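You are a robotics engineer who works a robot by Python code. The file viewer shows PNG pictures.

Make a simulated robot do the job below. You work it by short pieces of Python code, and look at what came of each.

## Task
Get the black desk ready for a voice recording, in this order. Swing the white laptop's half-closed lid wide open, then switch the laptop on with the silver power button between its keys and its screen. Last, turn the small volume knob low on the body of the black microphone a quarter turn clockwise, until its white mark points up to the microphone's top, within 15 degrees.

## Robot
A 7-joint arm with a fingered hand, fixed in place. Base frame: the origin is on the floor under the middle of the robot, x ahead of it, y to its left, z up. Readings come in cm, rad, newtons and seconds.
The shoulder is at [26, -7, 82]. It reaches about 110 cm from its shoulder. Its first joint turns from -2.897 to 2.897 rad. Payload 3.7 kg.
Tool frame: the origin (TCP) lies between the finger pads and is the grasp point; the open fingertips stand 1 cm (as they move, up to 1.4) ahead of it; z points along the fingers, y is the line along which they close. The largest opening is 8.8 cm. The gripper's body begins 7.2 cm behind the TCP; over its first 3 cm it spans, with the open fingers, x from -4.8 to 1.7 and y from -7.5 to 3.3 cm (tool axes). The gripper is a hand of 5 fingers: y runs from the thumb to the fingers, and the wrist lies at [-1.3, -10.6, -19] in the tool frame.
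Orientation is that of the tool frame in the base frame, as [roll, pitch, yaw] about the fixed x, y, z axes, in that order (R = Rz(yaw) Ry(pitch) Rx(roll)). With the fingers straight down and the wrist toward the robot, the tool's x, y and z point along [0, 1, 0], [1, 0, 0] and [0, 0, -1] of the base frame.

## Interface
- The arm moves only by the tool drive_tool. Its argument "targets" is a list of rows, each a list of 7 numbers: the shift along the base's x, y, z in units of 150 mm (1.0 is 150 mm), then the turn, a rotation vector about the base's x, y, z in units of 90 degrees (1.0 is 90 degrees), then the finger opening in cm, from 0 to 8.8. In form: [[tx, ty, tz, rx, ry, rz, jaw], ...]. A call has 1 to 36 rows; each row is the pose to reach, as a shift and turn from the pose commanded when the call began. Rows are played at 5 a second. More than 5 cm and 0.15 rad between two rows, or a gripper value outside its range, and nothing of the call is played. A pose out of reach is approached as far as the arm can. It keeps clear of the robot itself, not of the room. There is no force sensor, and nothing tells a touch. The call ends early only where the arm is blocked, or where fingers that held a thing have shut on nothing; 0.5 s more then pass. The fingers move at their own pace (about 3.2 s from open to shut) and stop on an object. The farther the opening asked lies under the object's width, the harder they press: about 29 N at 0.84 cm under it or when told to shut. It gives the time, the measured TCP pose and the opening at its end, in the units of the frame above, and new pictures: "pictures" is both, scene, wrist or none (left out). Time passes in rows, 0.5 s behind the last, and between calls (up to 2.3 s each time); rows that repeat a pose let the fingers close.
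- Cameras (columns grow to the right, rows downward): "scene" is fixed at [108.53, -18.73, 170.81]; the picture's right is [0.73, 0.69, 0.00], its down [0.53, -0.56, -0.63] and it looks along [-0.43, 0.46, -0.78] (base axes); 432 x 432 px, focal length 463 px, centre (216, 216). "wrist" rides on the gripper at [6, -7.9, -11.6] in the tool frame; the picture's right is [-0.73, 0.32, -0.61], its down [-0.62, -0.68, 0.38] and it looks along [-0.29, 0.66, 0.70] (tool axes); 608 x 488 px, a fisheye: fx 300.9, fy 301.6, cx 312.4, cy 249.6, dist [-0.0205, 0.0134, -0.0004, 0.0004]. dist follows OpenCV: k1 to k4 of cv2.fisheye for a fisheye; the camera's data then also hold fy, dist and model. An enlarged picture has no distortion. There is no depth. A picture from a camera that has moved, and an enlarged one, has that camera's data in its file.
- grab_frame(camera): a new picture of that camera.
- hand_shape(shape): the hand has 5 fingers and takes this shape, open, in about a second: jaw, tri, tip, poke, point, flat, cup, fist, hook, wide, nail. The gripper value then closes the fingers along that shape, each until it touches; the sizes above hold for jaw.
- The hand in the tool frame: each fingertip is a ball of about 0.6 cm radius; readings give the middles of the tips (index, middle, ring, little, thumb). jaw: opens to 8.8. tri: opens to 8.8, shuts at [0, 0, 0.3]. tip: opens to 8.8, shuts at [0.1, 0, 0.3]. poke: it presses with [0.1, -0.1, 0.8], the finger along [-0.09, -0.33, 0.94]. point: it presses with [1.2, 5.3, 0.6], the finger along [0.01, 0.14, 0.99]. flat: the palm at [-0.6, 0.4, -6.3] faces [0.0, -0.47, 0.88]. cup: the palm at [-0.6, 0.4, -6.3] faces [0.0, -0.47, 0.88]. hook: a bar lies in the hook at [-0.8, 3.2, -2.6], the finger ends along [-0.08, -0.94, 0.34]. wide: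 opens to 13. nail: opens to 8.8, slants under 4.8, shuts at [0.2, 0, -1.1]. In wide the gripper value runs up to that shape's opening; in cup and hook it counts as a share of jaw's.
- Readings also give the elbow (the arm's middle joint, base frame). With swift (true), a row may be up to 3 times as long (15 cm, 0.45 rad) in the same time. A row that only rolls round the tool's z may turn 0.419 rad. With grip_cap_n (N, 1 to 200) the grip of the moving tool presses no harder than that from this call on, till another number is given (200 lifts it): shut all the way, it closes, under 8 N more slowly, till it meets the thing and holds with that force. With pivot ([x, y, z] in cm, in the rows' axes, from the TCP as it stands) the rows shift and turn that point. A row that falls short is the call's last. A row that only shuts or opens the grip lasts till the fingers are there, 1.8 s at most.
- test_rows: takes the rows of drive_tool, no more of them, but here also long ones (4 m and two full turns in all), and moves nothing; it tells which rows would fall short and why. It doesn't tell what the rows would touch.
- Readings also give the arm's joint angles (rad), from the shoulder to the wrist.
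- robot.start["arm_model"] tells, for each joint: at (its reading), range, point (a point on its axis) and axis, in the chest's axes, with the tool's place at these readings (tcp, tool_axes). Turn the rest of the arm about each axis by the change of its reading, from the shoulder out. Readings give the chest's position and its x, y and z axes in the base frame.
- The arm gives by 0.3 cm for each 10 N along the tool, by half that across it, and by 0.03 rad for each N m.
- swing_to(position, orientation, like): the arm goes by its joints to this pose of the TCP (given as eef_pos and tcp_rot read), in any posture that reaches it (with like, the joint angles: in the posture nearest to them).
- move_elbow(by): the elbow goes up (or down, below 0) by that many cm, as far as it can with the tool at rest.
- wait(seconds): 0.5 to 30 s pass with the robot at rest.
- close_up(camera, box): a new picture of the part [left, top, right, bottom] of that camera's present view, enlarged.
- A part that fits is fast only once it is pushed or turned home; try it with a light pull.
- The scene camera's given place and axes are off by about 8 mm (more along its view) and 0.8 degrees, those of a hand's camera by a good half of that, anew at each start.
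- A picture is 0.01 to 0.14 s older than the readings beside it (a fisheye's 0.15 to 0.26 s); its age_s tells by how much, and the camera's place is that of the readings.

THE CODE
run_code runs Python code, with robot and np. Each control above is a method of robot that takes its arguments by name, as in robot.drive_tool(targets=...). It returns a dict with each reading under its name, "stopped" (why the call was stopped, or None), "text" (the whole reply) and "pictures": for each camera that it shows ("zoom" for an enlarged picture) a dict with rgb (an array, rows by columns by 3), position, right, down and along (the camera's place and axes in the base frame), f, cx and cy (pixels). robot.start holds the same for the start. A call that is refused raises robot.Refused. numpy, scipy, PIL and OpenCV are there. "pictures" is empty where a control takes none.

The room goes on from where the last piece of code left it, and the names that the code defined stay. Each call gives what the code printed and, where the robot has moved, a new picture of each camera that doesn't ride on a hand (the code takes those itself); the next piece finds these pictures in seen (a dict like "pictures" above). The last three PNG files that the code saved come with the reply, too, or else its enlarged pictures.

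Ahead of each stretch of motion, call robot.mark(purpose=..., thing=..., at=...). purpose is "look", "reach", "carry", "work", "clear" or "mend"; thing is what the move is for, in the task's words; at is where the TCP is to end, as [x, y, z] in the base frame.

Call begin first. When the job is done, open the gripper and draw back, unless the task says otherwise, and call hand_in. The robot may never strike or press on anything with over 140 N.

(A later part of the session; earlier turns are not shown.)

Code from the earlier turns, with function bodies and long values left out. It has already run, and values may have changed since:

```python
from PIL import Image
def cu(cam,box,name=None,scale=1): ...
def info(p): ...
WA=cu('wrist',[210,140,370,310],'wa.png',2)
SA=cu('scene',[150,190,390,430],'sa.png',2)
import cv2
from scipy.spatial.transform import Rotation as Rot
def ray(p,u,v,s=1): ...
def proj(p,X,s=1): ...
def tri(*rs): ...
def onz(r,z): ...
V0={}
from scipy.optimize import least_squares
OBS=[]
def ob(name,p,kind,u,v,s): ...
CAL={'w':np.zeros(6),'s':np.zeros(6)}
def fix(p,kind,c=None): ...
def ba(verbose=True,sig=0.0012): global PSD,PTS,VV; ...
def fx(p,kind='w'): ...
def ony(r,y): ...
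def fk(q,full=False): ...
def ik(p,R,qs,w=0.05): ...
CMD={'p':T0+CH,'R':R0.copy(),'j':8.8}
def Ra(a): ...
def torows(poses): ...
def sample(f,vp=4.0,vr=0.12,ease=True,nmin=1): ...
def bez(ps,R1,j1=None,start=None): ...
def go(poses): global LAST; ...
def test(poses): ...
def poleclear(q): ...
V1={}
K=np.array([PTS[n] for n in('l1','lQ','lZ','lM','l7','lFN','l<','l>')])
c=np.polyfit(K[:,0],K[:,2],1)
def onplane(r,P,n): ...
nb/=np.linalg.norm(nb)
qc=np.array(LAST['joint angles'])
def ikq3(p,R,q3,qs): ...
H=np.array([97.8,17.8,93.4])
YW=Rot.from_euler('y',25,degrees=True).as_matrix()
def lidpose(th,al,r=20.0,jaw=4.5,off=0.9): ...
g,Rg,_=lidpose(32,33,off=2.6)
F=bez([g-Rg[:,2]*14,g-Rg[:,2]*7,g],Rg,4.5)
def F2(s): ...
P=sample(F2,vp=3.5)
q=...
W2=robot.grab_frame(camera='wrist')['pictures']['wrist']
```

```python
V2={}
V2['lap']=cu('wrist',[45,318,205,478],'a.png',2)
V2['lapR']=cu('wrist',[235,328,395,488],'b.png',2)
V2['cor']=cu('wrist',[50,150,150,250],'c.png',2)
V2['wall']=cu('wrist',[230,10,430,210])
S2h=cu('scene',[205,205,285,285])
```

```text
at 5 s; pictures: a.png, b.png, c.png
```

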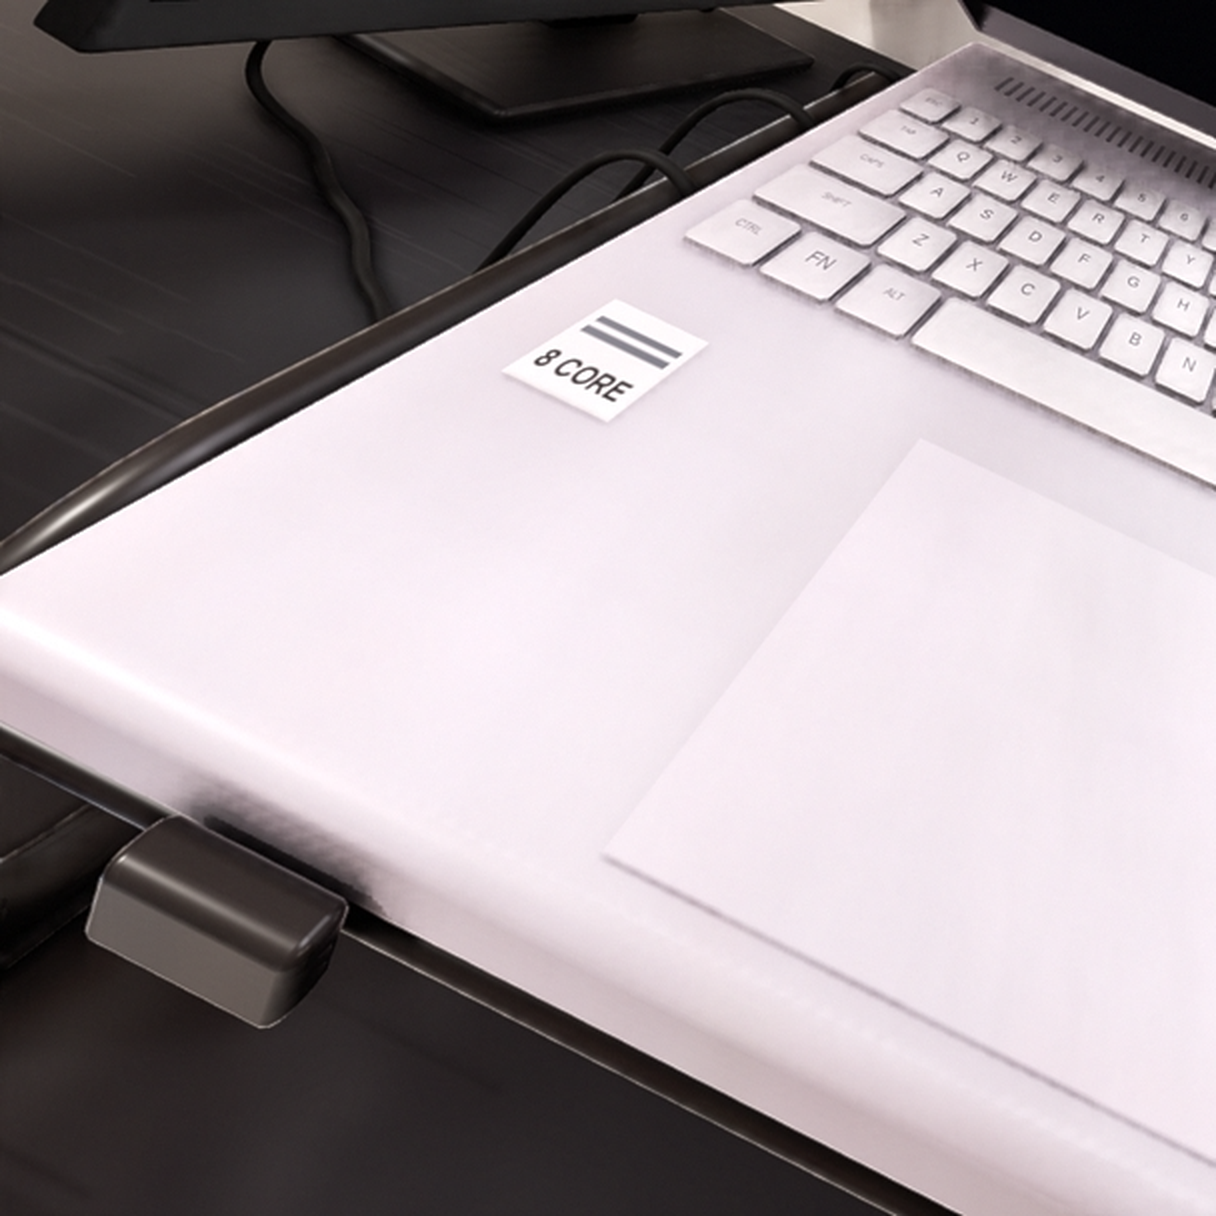

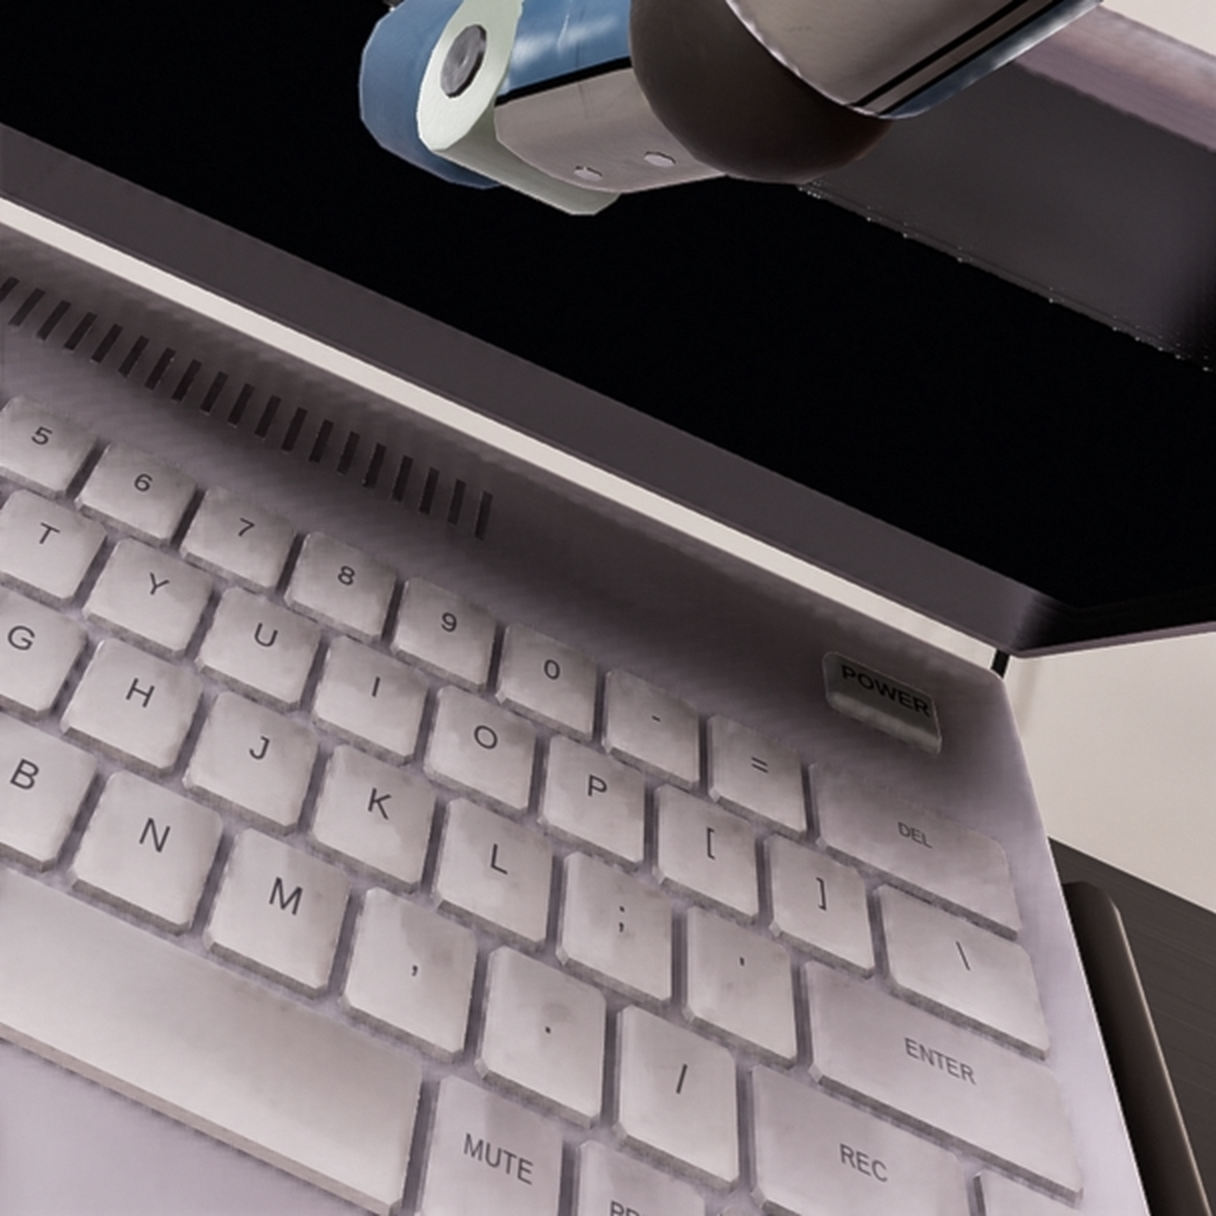

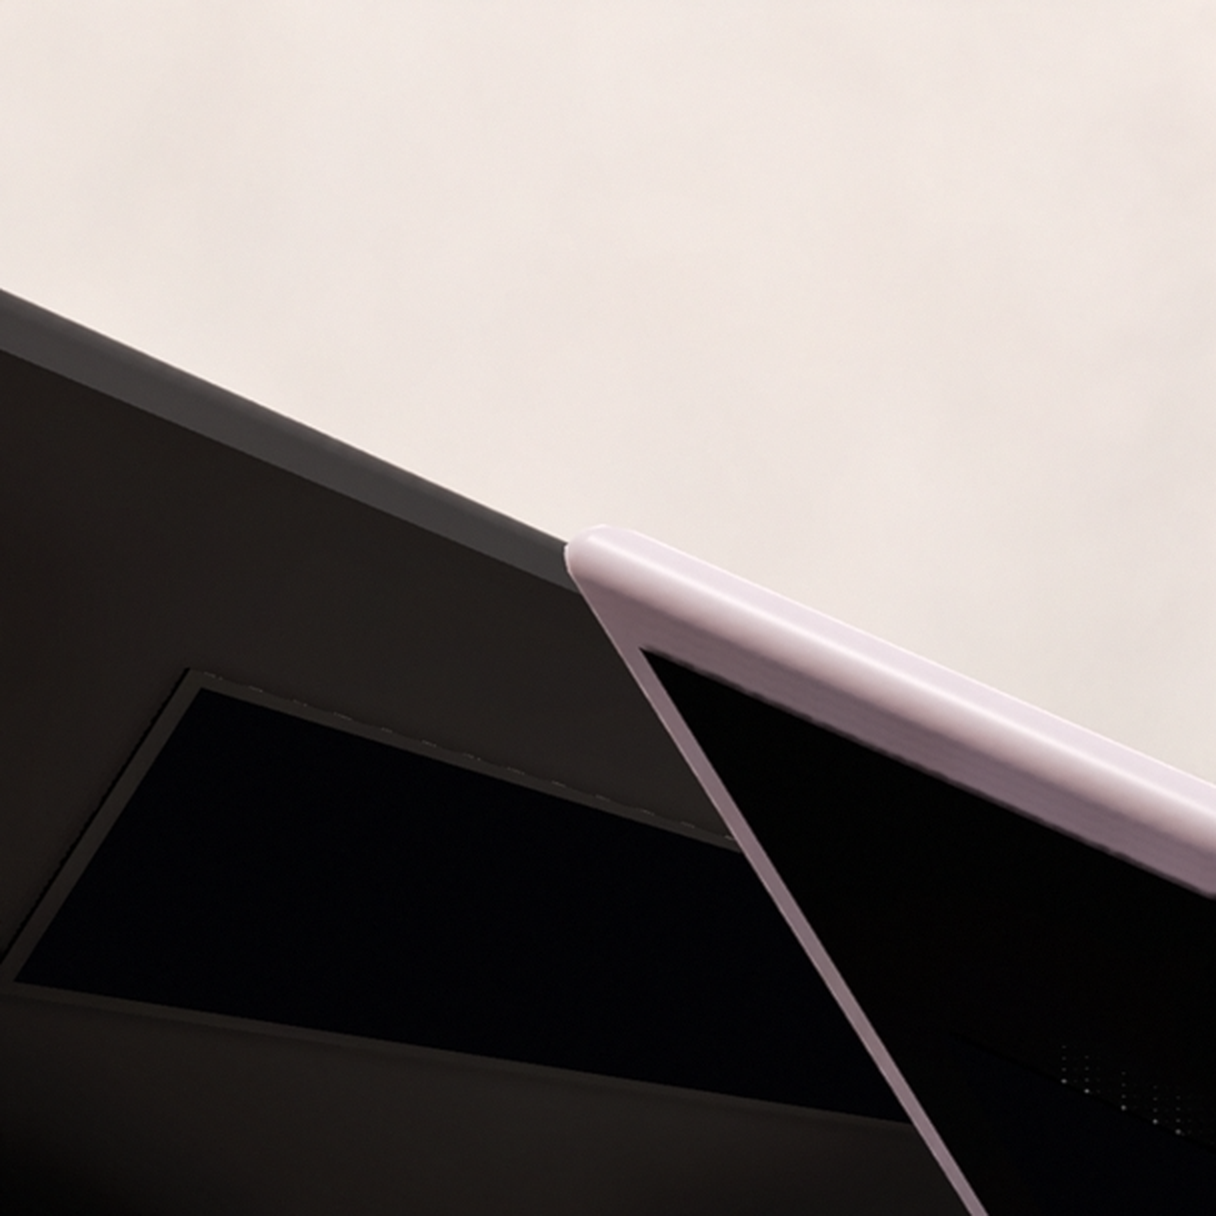

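```python
for n,a in {'l1':(975,121),'lQ':(964,156),'lZ':(921,239),'lFN':(820,262),'ls1':(616,298),'ls2':(607,422),'lpad':(921,437),'lrearL':(972,41)}.items(): ob(n,V2['lap'],'w',*a,2)
ob('lrearL',V0['lap'],'w',647,140,2);ob('lrearL',V1['lap'],'w',765,301,2)
for n,a in {'l7':(246,528),'lM':(286,897),'lpow':(885,690),'lP':(597,786),'lREC':(863,1163),'lDEL':(915,835),'lrearR':(1003,678)}.items(): ob(n,V2['lapR'],'w',*a,2)
for n,a in {'lpow':(783,293),'lP':(571,313),'lREC':(651,519),'lDEL':(759,377),'lrearR':(875,294)}.items(): ob(n,V1['lapR'],'w',*a,2)
ba()
for n in PTS:
    if n[0]=='l': print(n,PTS[n],PSD[n])
print('lid corner',tri(ray(fx(V0['lap']),621,230,2),ray(fx(V1['lap']),698,201,2),ray(fx(SA,'s'),552,46,2),ray(fx(V2['cor']),595,552,2)))
print('hinge inner L',ony(ray(fx(V2['lap']),976,29,2),PTS['lrearL'][1]),'R',ony(ray(fx(V2['lapR']),1016,657,2),PTS['lrearR'][1]))
print('hinge outer',tri(ray(fx(V0['lap']),672,116,2),ray(fx(SA,'s'),802,365,2)))
K=np.array([PTS[n] for n in('l1','lQ','lZ','lM','l7','lFN','lP','lREC','lDEL')]); c=np.linalg.lstsq(np.c_[K[:,:2],np.ones(len(K))],K[:,2],rcond=None)[0]; print('tilt',np.degrees(np.arctan(c[:2])))
from PIL import ImageDraw
def tips(r):
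    R=Rot.from_euler('xyz',r['tcp_rot']).as_matrix(); return np.array(r['eef_pos'])+np.array(r['fingertips'])@R.T
def overlay(p,kind,X,name,s=2,rad=0.6):
    q=fx(p,kind); im=Image.fromarray(p['rgb']); im=im.resize((im.width*s,im.height*s),Image.LANCZOS); d=ImageDraw.Draw(im)
    for x in X:
        v=x-q['position'];v/=np.linalg.norm(v);a=np.cross(v,[0.3,0.2,1]);a/=np.linalg.norm(a);b=np.cross(v,a)
        t=np.linspace(0,2*np.pi,40); uv=proj(q,x+rad*(np.outer(np.cos(t),a)+np.outer(np.sin(t),b)),s)
        d.line([tuple(k) for k in uv],fill=(255,0,0),width=1)
    im.save(name)
overlay(S2h,'s',tips(LAST),'a.png')
V2['fing']=cu('wrist',[245,215,395,365])
overlay(V2['fing'],'w',tips(LAST),'b.png')
```

```text
w [ 0.058 -0.092 -0.141] [-0.007  0.202  0.4  ] sd [0.26  0.243 0.244] [0.193 0.147 0.231]
s [-0.192  0.006 -0.088] [ 0.002 -1.106 -0.212] desk 75.9597063361759 0.48365333745748607
rms 0.3015706866231456 bad []
l1 [93.106 28.874 92.089] [0.284 0.277 0.349]
l7 [92.984 17.745 92.157] [0.348 0.289 0.344]
l< [85.399  8.687 90.767] [1.45  0.739 1.328]
l> [85.693  4.848 90.53 ] [0.341 0.28  0.409]
lDEL [93.216  5.688 92.017] [0.561 0.398 0.39 ]
lFN [85.86  28.162 90.372] [0.262 0.278 0.348]
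lM [87.661 15.436 90.812] [0.386 0.294 0.369]
lP [91.319 11.292 91.665] [0.526 0.332 0.393]
lQ [91.293 27.932 91.675] [0.28  0.277 0.347]
lREC [87.83   7.301 90.713] [0.667 0.44  0.493]
lZ [87.69  26.574 90.826] [0.272 0.278 0.346]
lpad [83.254 22.678 89.742] [0.28  0.281 0.354]
lpow [95.924  5.862 92.777] [0.543 0.382 0.37 ]
lrearL [98.109 32.722 93.   ] [0.301 0.28  0.359]
lrearR [98.614  2.698 92.822] [0.562 0.412 0.372]
ls1 [83.207 30.904 89.678] [0.253 0.277 0.351]
ls2 [81.337 28.37  89.154] [0.255 0.279 0.35 ]
lid corner (array([ 79.856,  32.544, 104.987]), [0.06, 0.03, 0.01, 0.04])
hinge inner L [97.873 32.722 93.637] R [98.383  2.698 93.36 ]
hinge outer (array([98.033, 32.636, 94.006]), [0.07, 0.07])
tilt [13.628  0.251]
at 5 s; pictures: a.png, b.png
```

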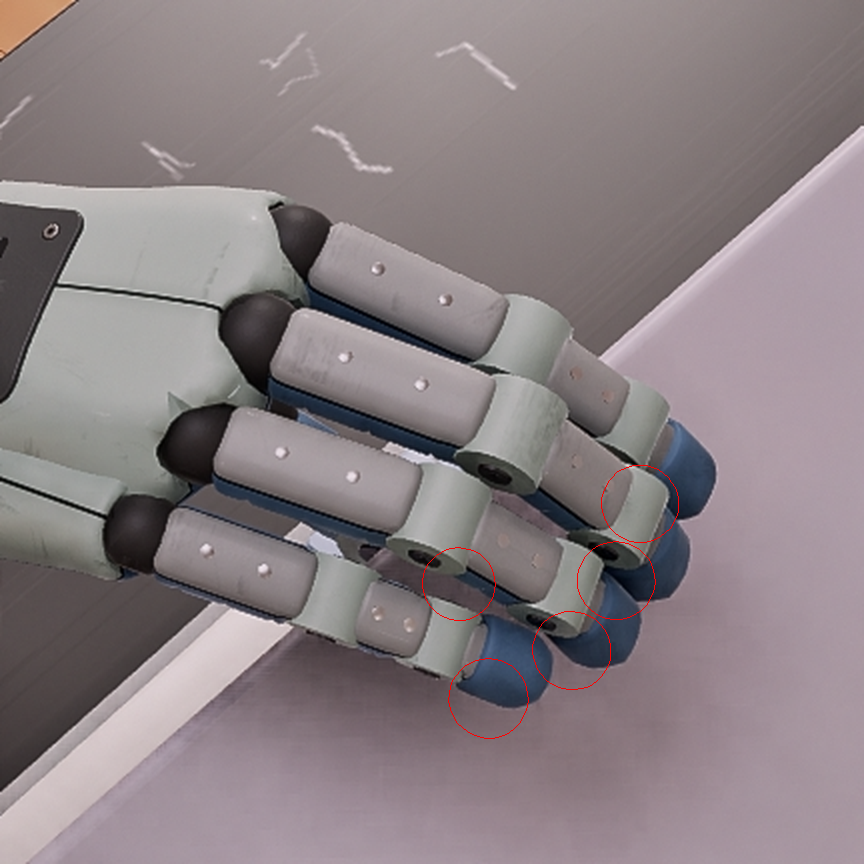

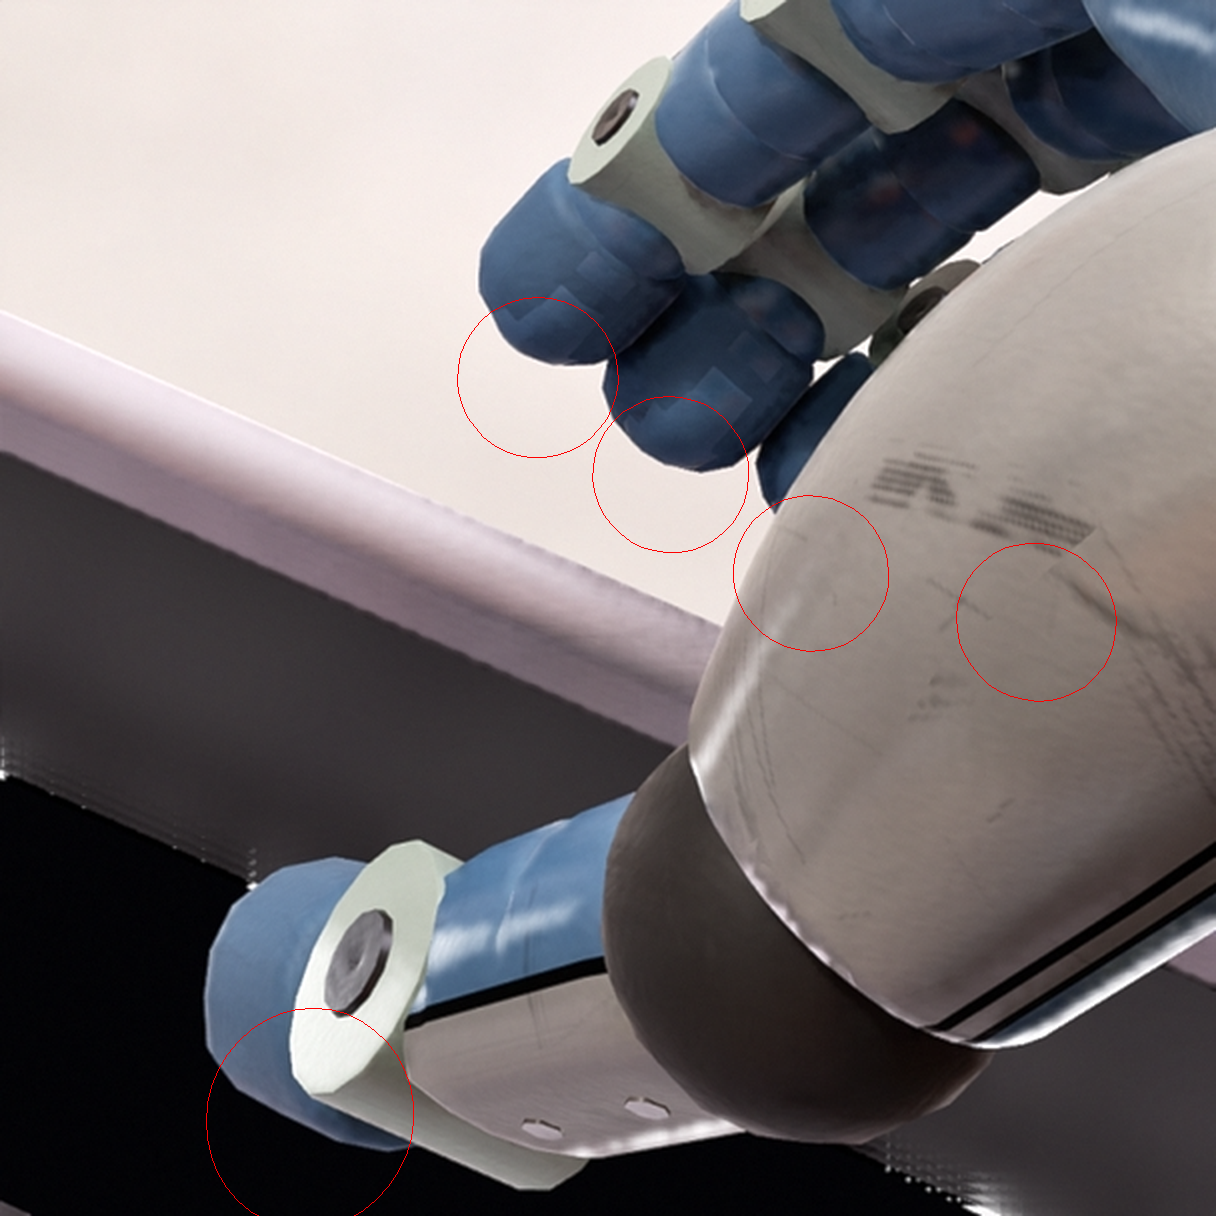

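```python
KN=[]
def kn(X,p,kind,u,v,s,sig=0.08): KN.append((np.array(X),p,kind,u/s,v/s,sig))
T2=tips(LAST)
kn(T2[0],V2['fing'],'w',560,284,2);kn(T2[1],V2['fing'],'w',682,393,2);kn(T2[4],V2['fing'],'w',328,988,2,0.12)
for i,a in enumerate([(678,482),(651,562),(601,629),(513,668)]): kn(T2[i],S2h,'s',*a,2,0.15)
Ts=tips(robot.start)
kn(Ts[0],WA,'w',872,642,2,0.1); kn(Ts[1],WA,'w',970,738,2,0.1)
def ba(verbose=True,sig=0.0008):
    global PTS,VV,PSD
    names=sorted({o[0] for o in OBS if sum(1 for k in OBS if k[0]==o[0])>1})
    obs=[o for o in OBS if o[0] in names]
    X0=[tri(*[ray(fix(o[1],o[2]),o[3],o[4]) for o in obs if o[0]==n])[0] for n in names]
    idx=np.array([names.index(o[0]) for o in obs])
    def prep(obs):
        As=np.array([np.stack([o[1]['right'],o[1]['down'],o[1]['along']],1) for o in obs])
        Ps=np.array([o[1]['position'] for o in obs])
        dc=np.array([np.linalg.solve(A,ray(o[1],o[3],o[4])[1]) for A,o in zip(As,obs)])
        return As,Ps,dc,np.array([o[2]=='w' for o in obs])
    As,Ps,dc,isw=prep(obs); Ak,Pk,dk,iswk=prep(KN); Xk=np.array([k[0] for k in KN]); sk=np.array([k[5] for k in KN])
    views=sorted({tuple(o[1]['position']) for o in obs if o[2]=='w'})
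    vi=np.array([views.index(tuple(o[1]['position'])) if o[2]=='w' else 0 for o in obs])
    wt=np.array([0.15 if o[0] in('mictop',) else 0.4 if o[0].endswith('~') else 1 for o in obs])
    dm=np.array([n[0]=='d' for n in names]); nv=len(views)
    def od(As,Ps,dc,c): return Ps+np.einsum('nij,nj->ni',As,c[:,:3]),np.einsum('nij,nj->ni',As,Rot.from_rotvec(c[:,3:]).apply(dc))
    def res(x):
        cw,cs=x[:6],x[6:12]; zd=x[12]; vv=x[13:13+6*nv].reshape(-1,6); X=x[13+6*nv:].reshape(-1,3)
        o,d=od(As,Ps,dc,np.where(isw[:,None],cw+vv[vi],cs))
        e=X[idx]-o; e/=np.linalg.norm(e,axis=1)[:,None]
        r=(np.cross(e,d)*wt[:,None]/sig).ravel()
        o,d=od(Ak,Pk,dk,np.where(iswk[:,None],cw,cs))
        rk=(np.cross(Xk-o,d)/sk[:,None]).ravel()
        return np.r_[r,rk,cw[:3]/0.45,cw[3:]/0.007,cs[:2]/0.7,cs[2]/1.1,cs[3:]/0.012,(vv[:,:3]/0.05).ravel(),(vv[:,3:]/0.002).ravel(),(X[dm,2]-zd)/0.02]
    r=least_squares(res,np.r_[CAL['w'],CAL['s'],76,np.zeros(6*nv),np.ravel(X0)],loss='soft_l1',f_scale=2,x_scale='jac')
    x=r.x; CAL['w']=x[:6];CAL['s']=x[6:12]
    VV=dict(zip(views,x[13:13+6*nv].reshape(-1,6)))
    PTS=dict(zip(names,x[13+6*nv:].reshape(-1,3)))
    sd=np.sqrt(np.diag(np.linalg.inv(r.jac.T@r.jac)))
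    PSD=dict(zip(names,sd[13+6*nv:].reshape(-1,3)))
    e=np.linalg.norm(res(x)[:3*(len(obs)+len(KN))].reshape(-1,3),axis=1)
    if verbose:
        print('w',x[:3],np.degrees(x[3:6]),'sd',sd[:3],np.degrees(sd[3:6]));print('s',x[6:9],np.degrees(x[9:12]),'desk',x[12],sd[12])
        print('rms',np.sqrt((e[:len(obs)]**2).mean()),'bad',[(o[0],round(k,1)) for o,k in zip(obs,e) if k>2],'kn',e[len(obs):])
        for v in VV.values(): print(' view',v[:3],np.degrees(v[3:]))
ba()
for n in PTS:
    if n[0]=='l': print(n,PTS[n],PSD[n])
print('lid corner',tri(ray(fx(V0['lap']),621,230,2),ray(fx(V1['lap']),698,201,2),ray(fx(SA,'s'),552,46,2),ray(fx(V2['cor']),595,552,2)))
print('hinge inner L',ony(ray(fx(V2['lap']),976,29,2),PTS['lrearL'][1]),'R',ony(ray(fx(V2['lapR']),1016,657,2),PTS['lrearR'][1]))
print('hinge outer',tri(ray(fx(V0['lap']),672,116,2),ray(fx(SA,'s'),802,365,2)))
print(T2)
```

```text
w [-0.088  0.576 -0.614] [-0.054  0.005  0.214] sd [0.058 0.076 0.175] [0.176 0.126 0.195]
s [-0.57   0.329 -0.527] [-0.001 -1.201 -0.428] desk 74.8795814055961 0.20742810734201952
rms 0.4665705832299979 bad [] kn [0.349 1.145 0.99  0.931 0.695 0.081 0.881 1.841 1.466]
 view [-0.     0.008  0.001] [-0.019  0.016  0.006]
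 view [ 0.005 -0.032  0.022] [0.11  0.034 0.055]
 view [ 0.008  0.018 -0.042] [-0.063 -0.013 -0.032]
l1 [93.055 28.853 91.054] [0.217 0.097 0.141]
l7 [92.891 17.568 91.194] [0.258 0.091 0.149]
l< [85.2    8.37  89.839] [0.98  0.456 0.865]
l> [85.466  4.493 89.635] [0.166 0.117 0.179]
lDEL [93.055  5.402 91.143] [0.399 0.193 0.219]
lFN [85.683 28.104 89.345] [0.202 0.096 0.133]
lM [87.448 15.222 89.89 ] [0.28  0.092 0.181]
lP [91.148 11.048 90.761] [0.373 0.133 0.212]
lQ [91.208 27.891 90.646] [0.214 0.095 0.138]
lREC [87.578  7.031 89.856] [0.468 0.231 0.304]
lZ [87.539 26.499 89.809] [0.209 0.094 0.135]
lpad [83.017 22.531 88.761] [0.212 0.09  0.147]
lpow [95.813  5.577 91.893] [0.389 0.18  0.202]
lrearL [98.15  32.78  91.939] [0.23  0.103 0.157]
lrearR [98.517  2.395 91.951] [0.406 0.208 0.211]
ls1 [82.992 30.878 88.634] [0.197 0.101 0.131]
ls2 [81.088 28.298 88.127] [0.197 0.099 0.131]
lid corner (array([ 79.487,  32.511, 104.244]), [0.09, 0.06, 0.07, 0.12])
hinge inner L [97.908 32.78  92.585] R [98.279  2.395 92.496]
hinge outer (array([97.833, 32.69 , 93.137]), [0.06, 0.06])
[[ 82.425  18.184 106.451]
 [ 83.007  16.956 106.232]
 [ 83.265  15.64  105.985]
 [ 83.05   13.937 106.318]
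 [ 79.373  17.643 101.65 ]]
at 5 s; pictures: none, as the robot has not moved
```

```python
H=np.array([98.1,17.6,92.5])
def lp(th): return lidpose(th,33+(th-27)*37/81,r=20.4,off=0.8)
print(lp(27)[0],CMD['p'])
def swing(a,b): return sample(lambda s:lp(a+(b-a)*s),vp=1.5)
test(swing(27,115))
robot.mark(purpose='work',thing="white laptop's lid",at=[float(v) for v in lp(108)[0]])
go(swing(27,48))
cu('scene',[150,150,430,430],'b.png',2)
print(proj(fx(robot.start['pictures']['scene'],'s'),PTS['l>']))
z=cu('scene',[205,340,285,420],'a.png',2)
```

```text
[ 80.884  17.473 103.587] [ 80.785  17.673 104.332]
every row is in reach
fingertips at the last pose, as now bent (base frame): [[111.3, 18.0, 113.2], [111.6, 16.8, 112.6], [111.7, 15.4, 112.3], [111.7, 13.8, 112.7], [105.9, 17.5, 111.4]]
t: 7.3
eef_pos: [85.51, 17.58, 109.23]
tcp_rot: [2.268, -0.29, 1.899]
width: 4.42
shape: jaw
fingertips: [[0.52, 2.8, 0.3], [-0.85, 2.93, 0.33], [-2.19, 2.86, 0.09], [-3.58, 3.02, -0.96], [0.09, -2.97, 0.32]]
joint angles: [0.457, 0.007, 0.827, 2.054, 0.063, -0.442, 0.23]
elbow: [30.48, -5.6, 128.46]
joints allow a turn about the tool's z of: [5.76, -3.142]
chest position: [26.14, 0.03, 81.92]
chest axes: [[1.0, 0.0, -0.001], [0.0, 1.0, 0.0001], [0.001, -0.0001, 1.0]]
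err [-0.074  0.107 -0.177] [-0.049  0.132 -0.1  ] stopped None
[[223.635 357.087]]
at 7 s; pictures: scene, b.png, a.png
```

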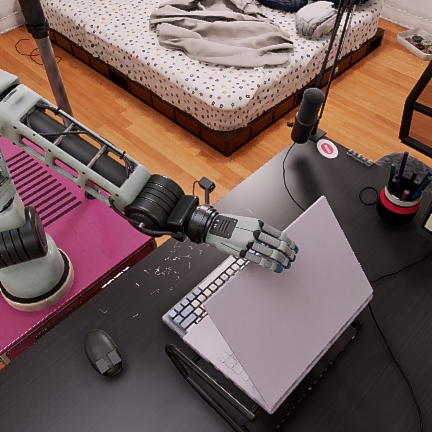

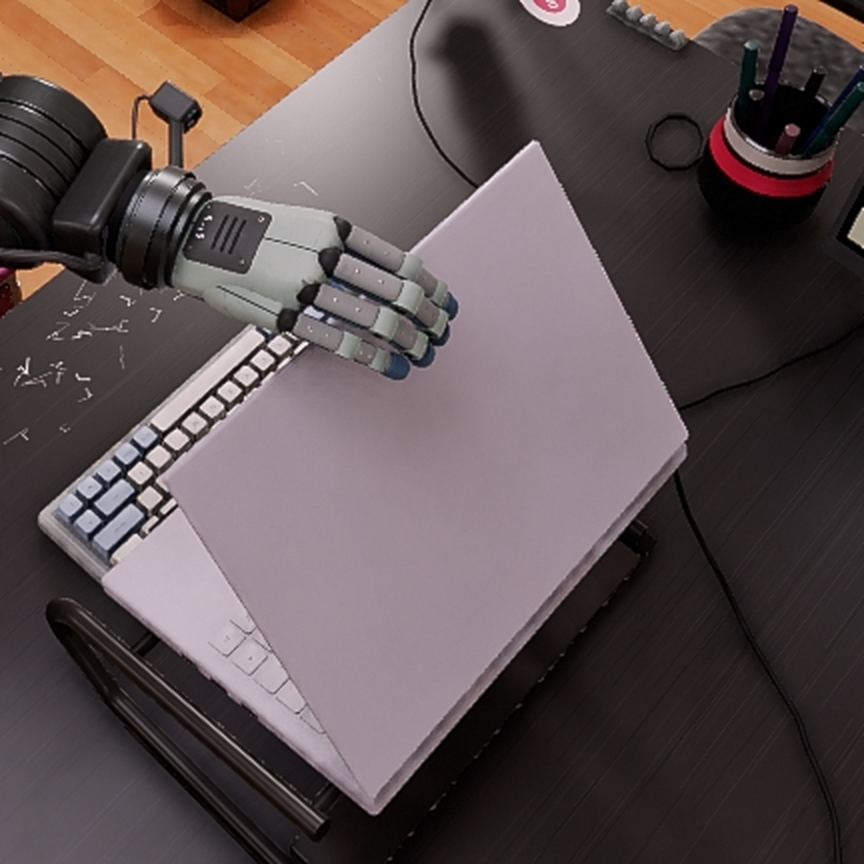

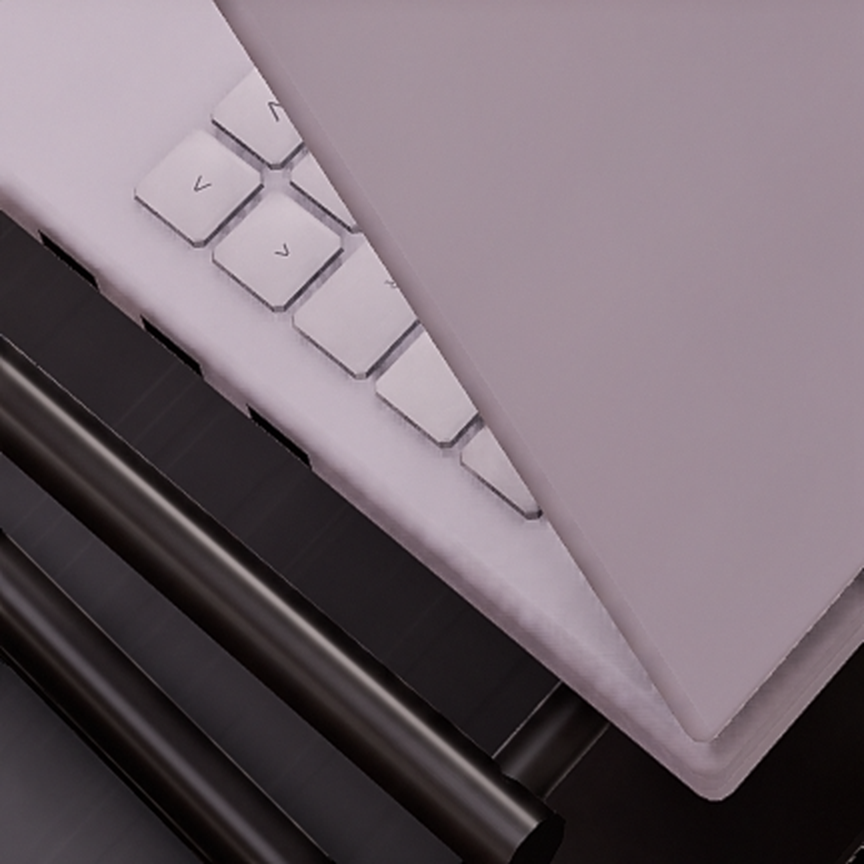

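```python
S3=cu('scene',[150,150,430,430])
print(ony(ray(fx(S3,'s'),537,141,2),32.65),ony(ray(fx(S3,'s'),162,473,2),2.7))
go(swing(48,95))
S4=cu('scene',[150,150,432,432],'b.png',2)
z=cu('scene',[205,340,285,420],'a.png',2)
W4=robot.grab_frame(camera='wrist')['pictures']['wrist']
Image.fromarray(W4['rgb']).resize((1216,976),Image.LANCZOS).save('c.png')
```

```text
[ 83.132  32.65  109.058] [ 82.741   2.7   108.589]
t: 10.4
eef_pos: [101.52, 17.47, 114.32]
tcp_rot: [2.65, -0.388, 1.77]
width: 4.36
shape: jaw
fingertips: [[0.52, 2.8, 0.3], [-0.85, 2.93, 0.33], [-2.19, 2.86, 0.09], [-3.58, 3.02, -0.96], [-0.05, -2.81, 0.32]]
joint angles: [-0.269, 0.33, -0.017, 1.34, 0.374, 0.323, 0.024]
elbow: [44.34, -1.87, 124.72]
joints allow a turn about the tool's z of: [1.571, -1.92]
chest position: [26.15, 0.04, 81.92]
chest axes: [[1.0, 0.0, -0.0011], [0.0, 1.0, 0.0], [0.0011, 0.0, 1.0]]
err [-0.005 -0.003 -0.063] [-0.114  0.029 -0.094] stopped None
at 10 s; pictures: scene, b.png, a.png, c.png
```

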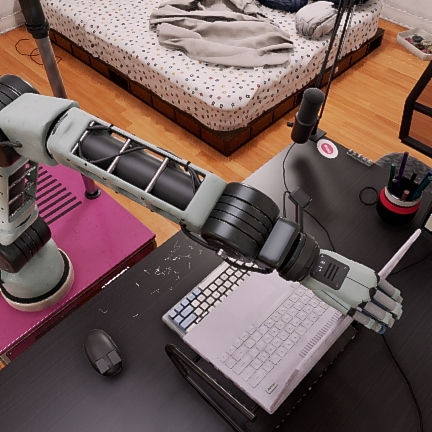

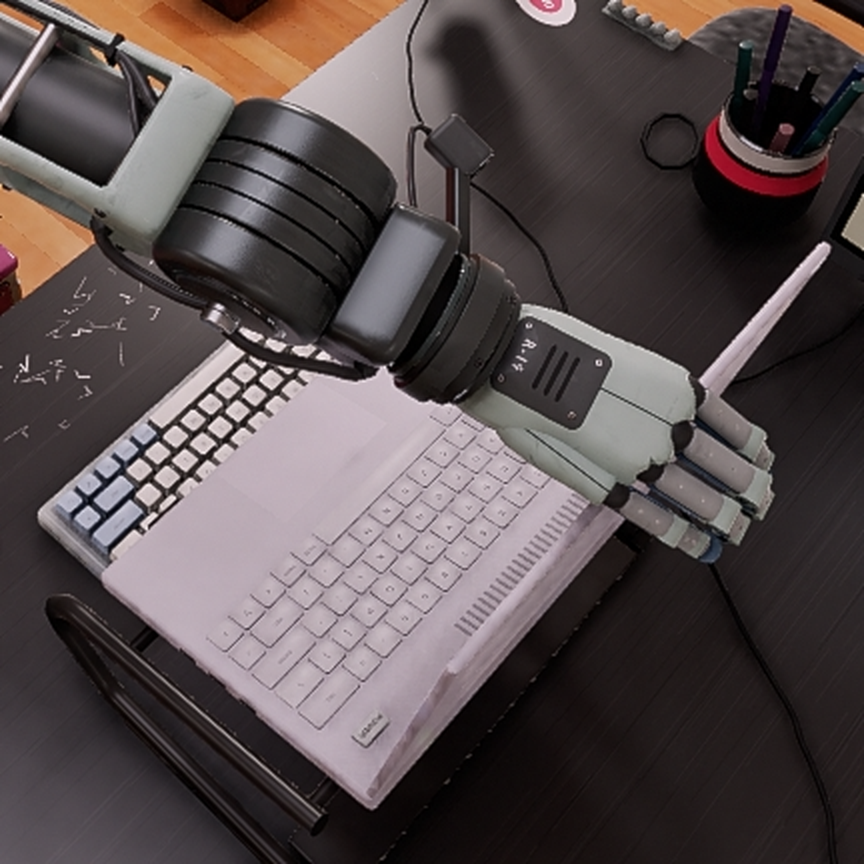

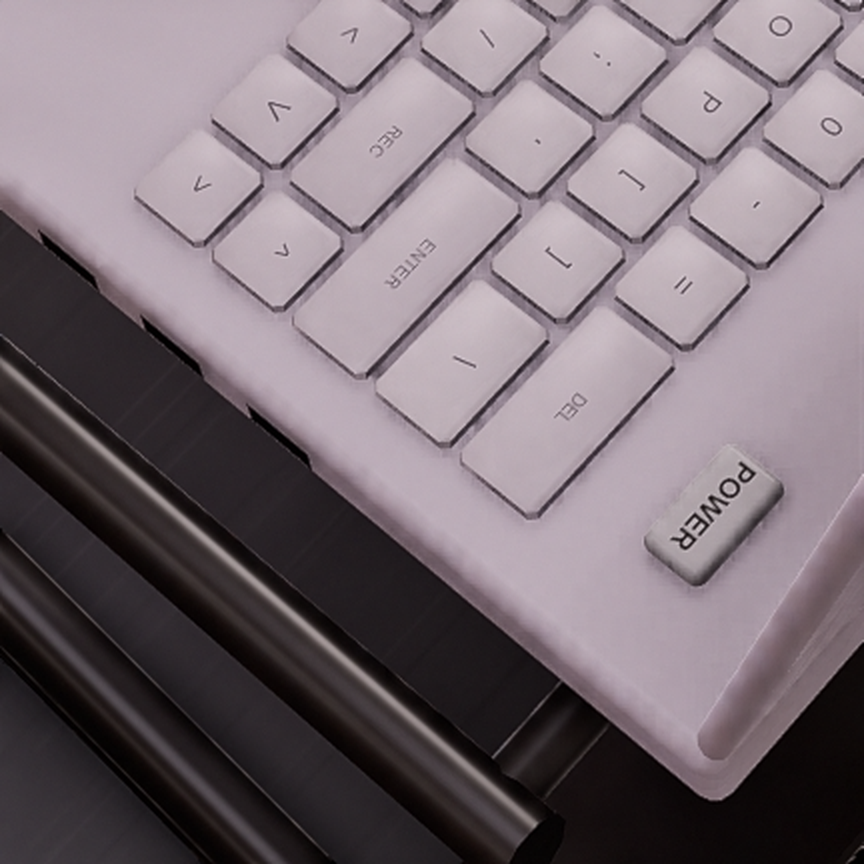

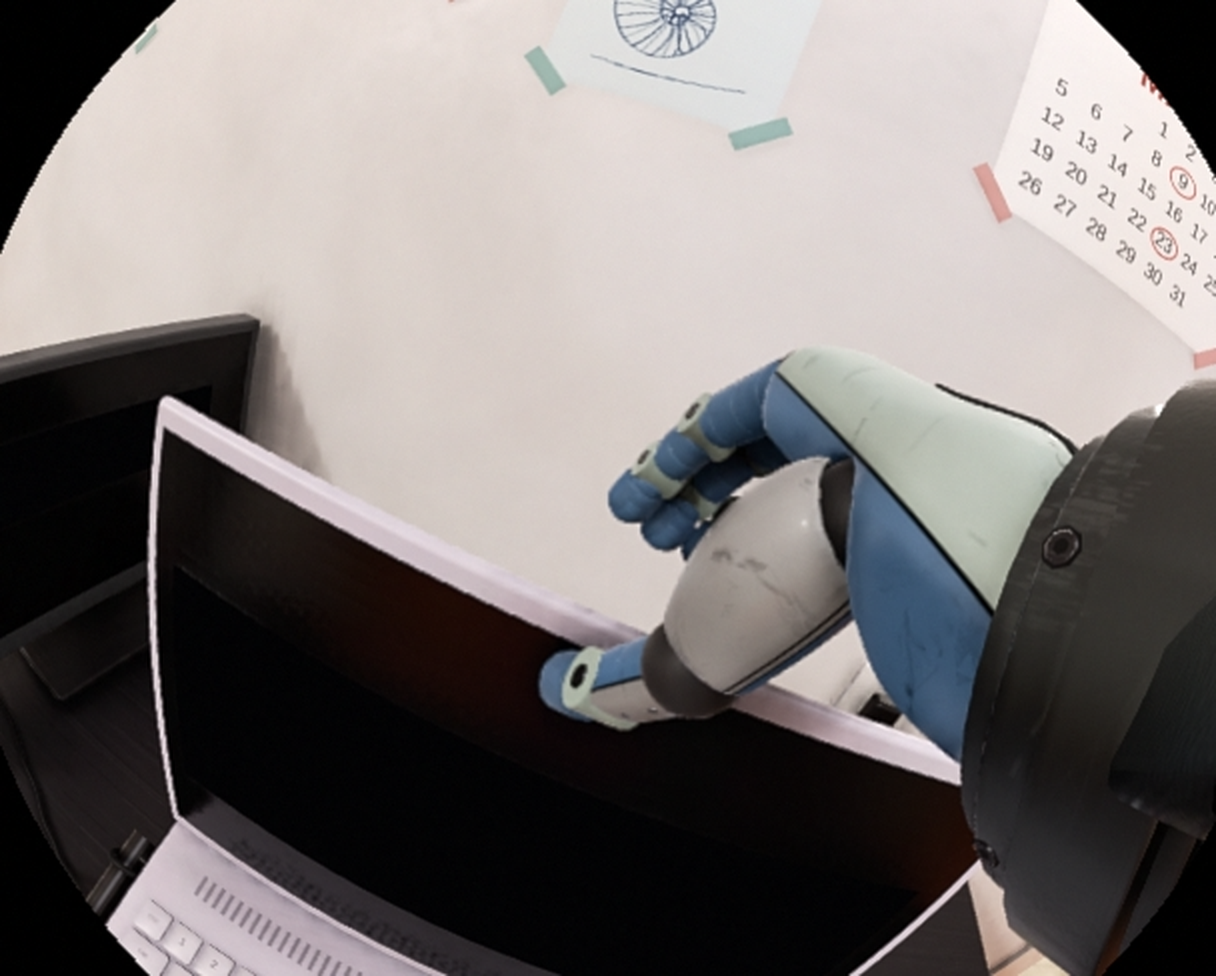

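```python
SP=z
for n,a in {'l>':(201,185),'l<':(350,35),'lREC':(386,141),'lDEL':(571,407),'lP':(711,102),'lpow':(713,506)}.items(): ob(n,SP,'s',*a,2)
ba()
print({n:PTS[n] for n in('lpow','lDEL','l>','lrearR','lrearL')},PSD['lpow'])
X,e=tri(ray(fx(S4,'s'),824,246,2),ray(fx(W4),166,400,2)); print(X,e)
print(np.degrees(np.arctan2(X[2]-92.5,98.2-X[0])),np.linalg.norm((X-H)[[0,2]]),tips(LAST)[4])
```

```text
w [-0.083  0.557 -0.685] [-0.115 -0.022  0.158] sd [0.057 0.074 0.166] [0.167 0.122 0.186]
s [-0.421  0.323 -0.682] [ 0.006 -1.308 -0.418] desk 74.82396512163298 0.1936398907755051
rms 0.45651976863808913 bad [] kn [0.369 1.149 1.116 1.017 0.773 0.138 0.818 1.862 1.498]
 view [ 0.     0.008 -0.005] [-0.031  0.018  0.026]
 view [ 0.006 -0.023  0.035] [0.102 0.038 0.059]
 view [ 0.006  0.011 -0.053] [-0.051 -0.022 -0.062]
{'lpow': array([95.513,  5.642, 91.979]), 'lDEL': array([92.745,  5.481, 91.25 ]), 'l>': array([85.451,  4.463, 89.558]), 'lrearR': array([98.286,  2.444, 92.004]), 'lrearL': array([98.054, 32.767, 91.896])} [0.162 0.104 0.134]
[ 99.945  32.674 114.13 ] [0.04, 0.04]
94.61321260740182 21.708297328609298 [ 99.129  17.561 112.812]
at 10 s; pictures: none, as the robot has not moved
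```

```python
go(sample(lambda s:lp(95+12*s),vp=1.0))
S5=cu('scene',[150,150,432,432],'b.png',2)
z=cu('scene',[205,340,285,420],'a.png',2)
W5=robot.grab_frame(camera='wrist')['pictures']['wrist']
Image.fromarray(W5['rgb']).resize((1216,976),Image.LANCZOS).save('c.png')
```

```text
t: 12.2
eef_pos: [105.96, 17.57, 113.37]
tcp_rot: [2.746, -0.404, 1.736]
width: 4.49
shape: jaw
fingertips: [[0.52, 2.8, 0.3], [-0.85, 2.93, 0.33], [-2.19, 2.86, 0.09], [-3.58, 3.02, -0.96], [0.05, -2.85, 0.18]]
joint angles: [-0.267, 0.459, -0.056, 1.131, 0.353, 0.492, 0.087]
elbow: [49.65, -0.89, 122.02]
joints allow a turn about the tool's z of: [1.222, -1.396]
chest position: [26.14, -0.06, 81.86]
chest axes: [[1.0, 0.0, -0.0012], [0.0, 1.0, 0.0], [0.0012, 0.0, 1.0]]
err [ 0.085  0.097 -0.123] [-0.132 -0.296  0.093] stopped None
at 12 s; pictures: scene, b.png, a.png, c.png
```

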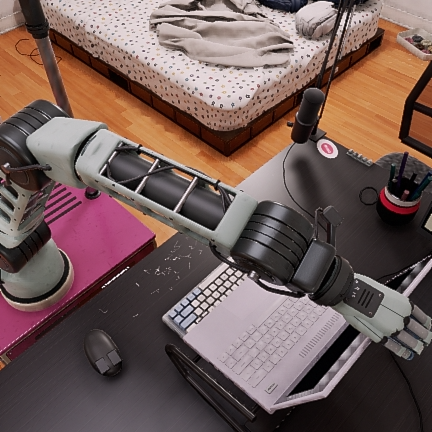

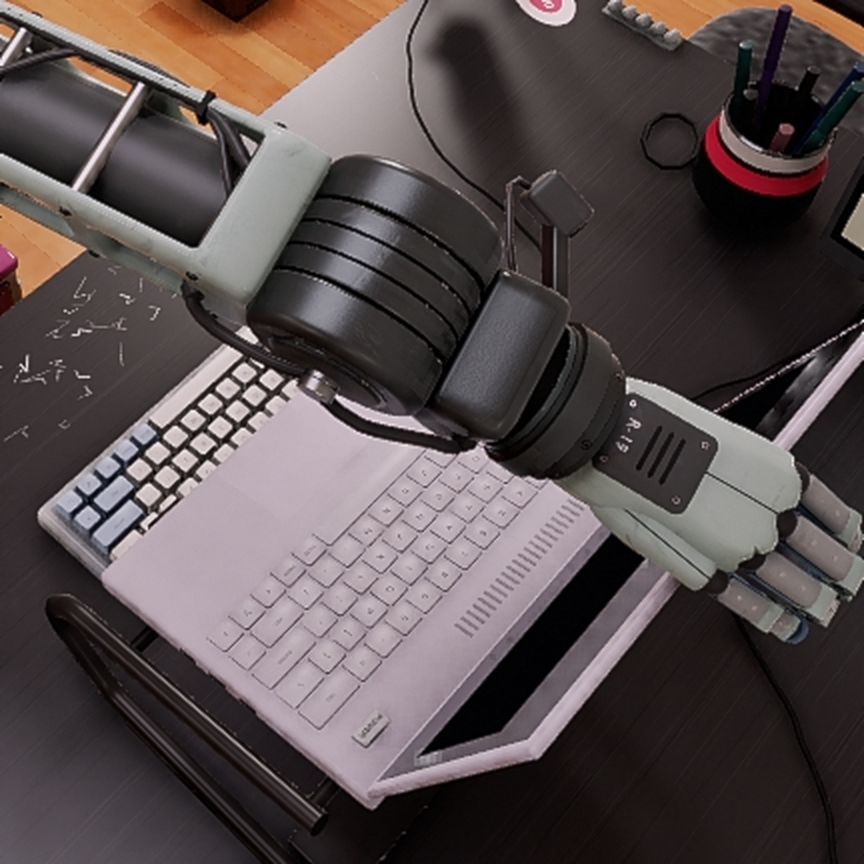

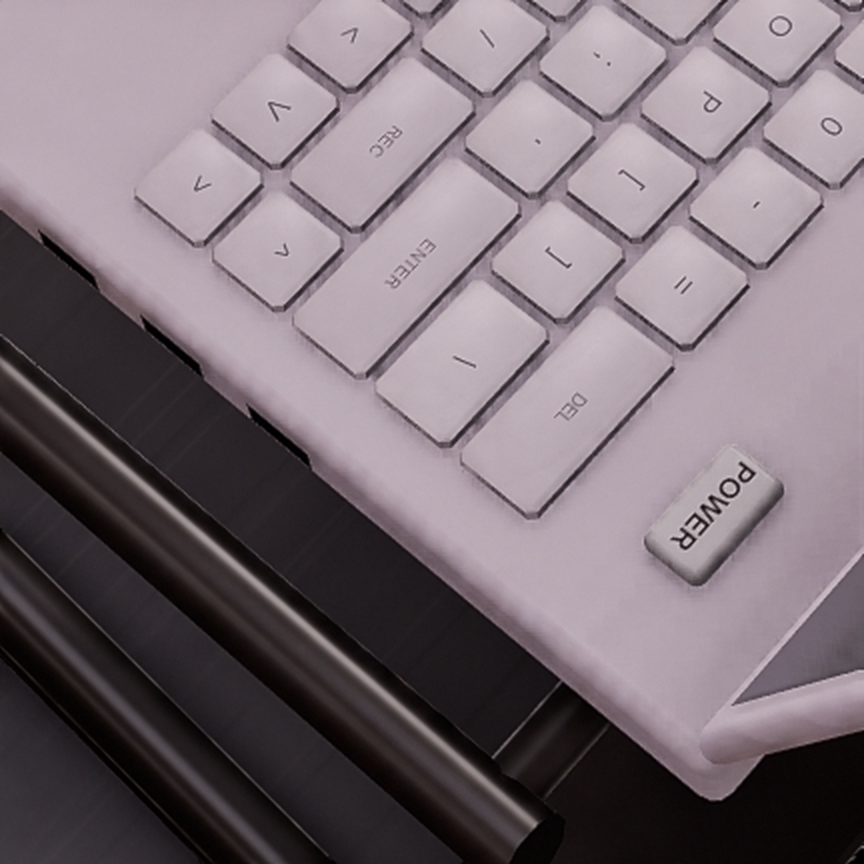

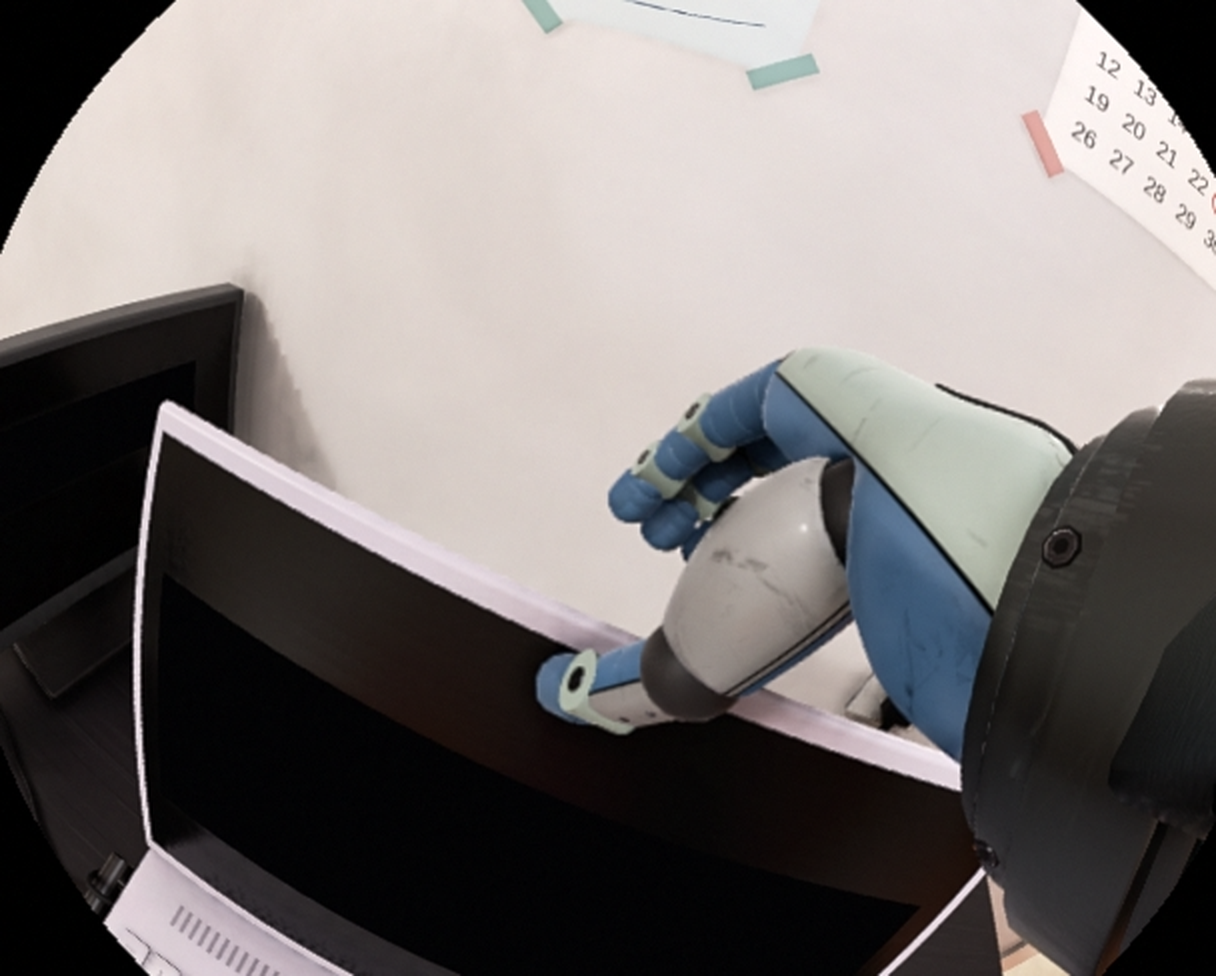

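```python
X=ony(ray(fx(S5,'s'),533,755,2),2.6); print(X,np.degrees(np.arctan2(X[2]-92.5,98.3-X[0])))
def shift(a,b):
    g=lambda p:cv2.cvtColor(p['rgb'],cv2.COLOR_RGB2GRAY)[:220,40:300].astype(np.float32)
    return cv2.phaseCorrelate(g(a),g(b))[0]
go(sample(lambda s:lp(107+5*s),vp=0.8))
S6=cu('scene',[150,150,432,432],'b.png',2)
z=cu('scene',[205,340,285,420],'a.png',2); print(shift(SP,z))
W6=robot.grab_frame(camera='wrist')['pictures']['wrist']
Image.fromarray(W6['rgb']).resize((1216,976),Image.LANCZOS).save('c.png')
```

```text
[104.388   2.6   112.975] 106.55994957882358
t: 13.4
eef_pos: [107.6, 17.49, 113.01]
tcp_rot: [2.791, -0.412, 1.72]
width: 4.54
shape: jaw
fingertips: [[0.52, 2.8, 0.3], [-0.85, 2.93, 0.33], [-2.19, 2.86, 0.09], [-3.58, 3.02, -0.96], [-0.11, -3.02, 0.37]]
joint angles: [-0.264, 0.515, -0.066, 1.035, 0.347, 0.571, 0.113]
elbow: [51.59, -0.25, 120.76]
joints allow a turn about the tool's z of: [1.047, -1.222]
chest position: [26.13, -0.06, 81.87]
chest axes: [[1.0, 0.0, -0.0012], [0.0, 1.0, 0.0], [0.0012, 0.0, 1.0]]
err [-0.023  0.017  0.149] [-0.044 -0.171  0.203] stopped None
(-0.01965602483892326, 0.5145524844594718)
at 13 s; pictures: scene, b.png, a.png, c.png
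```

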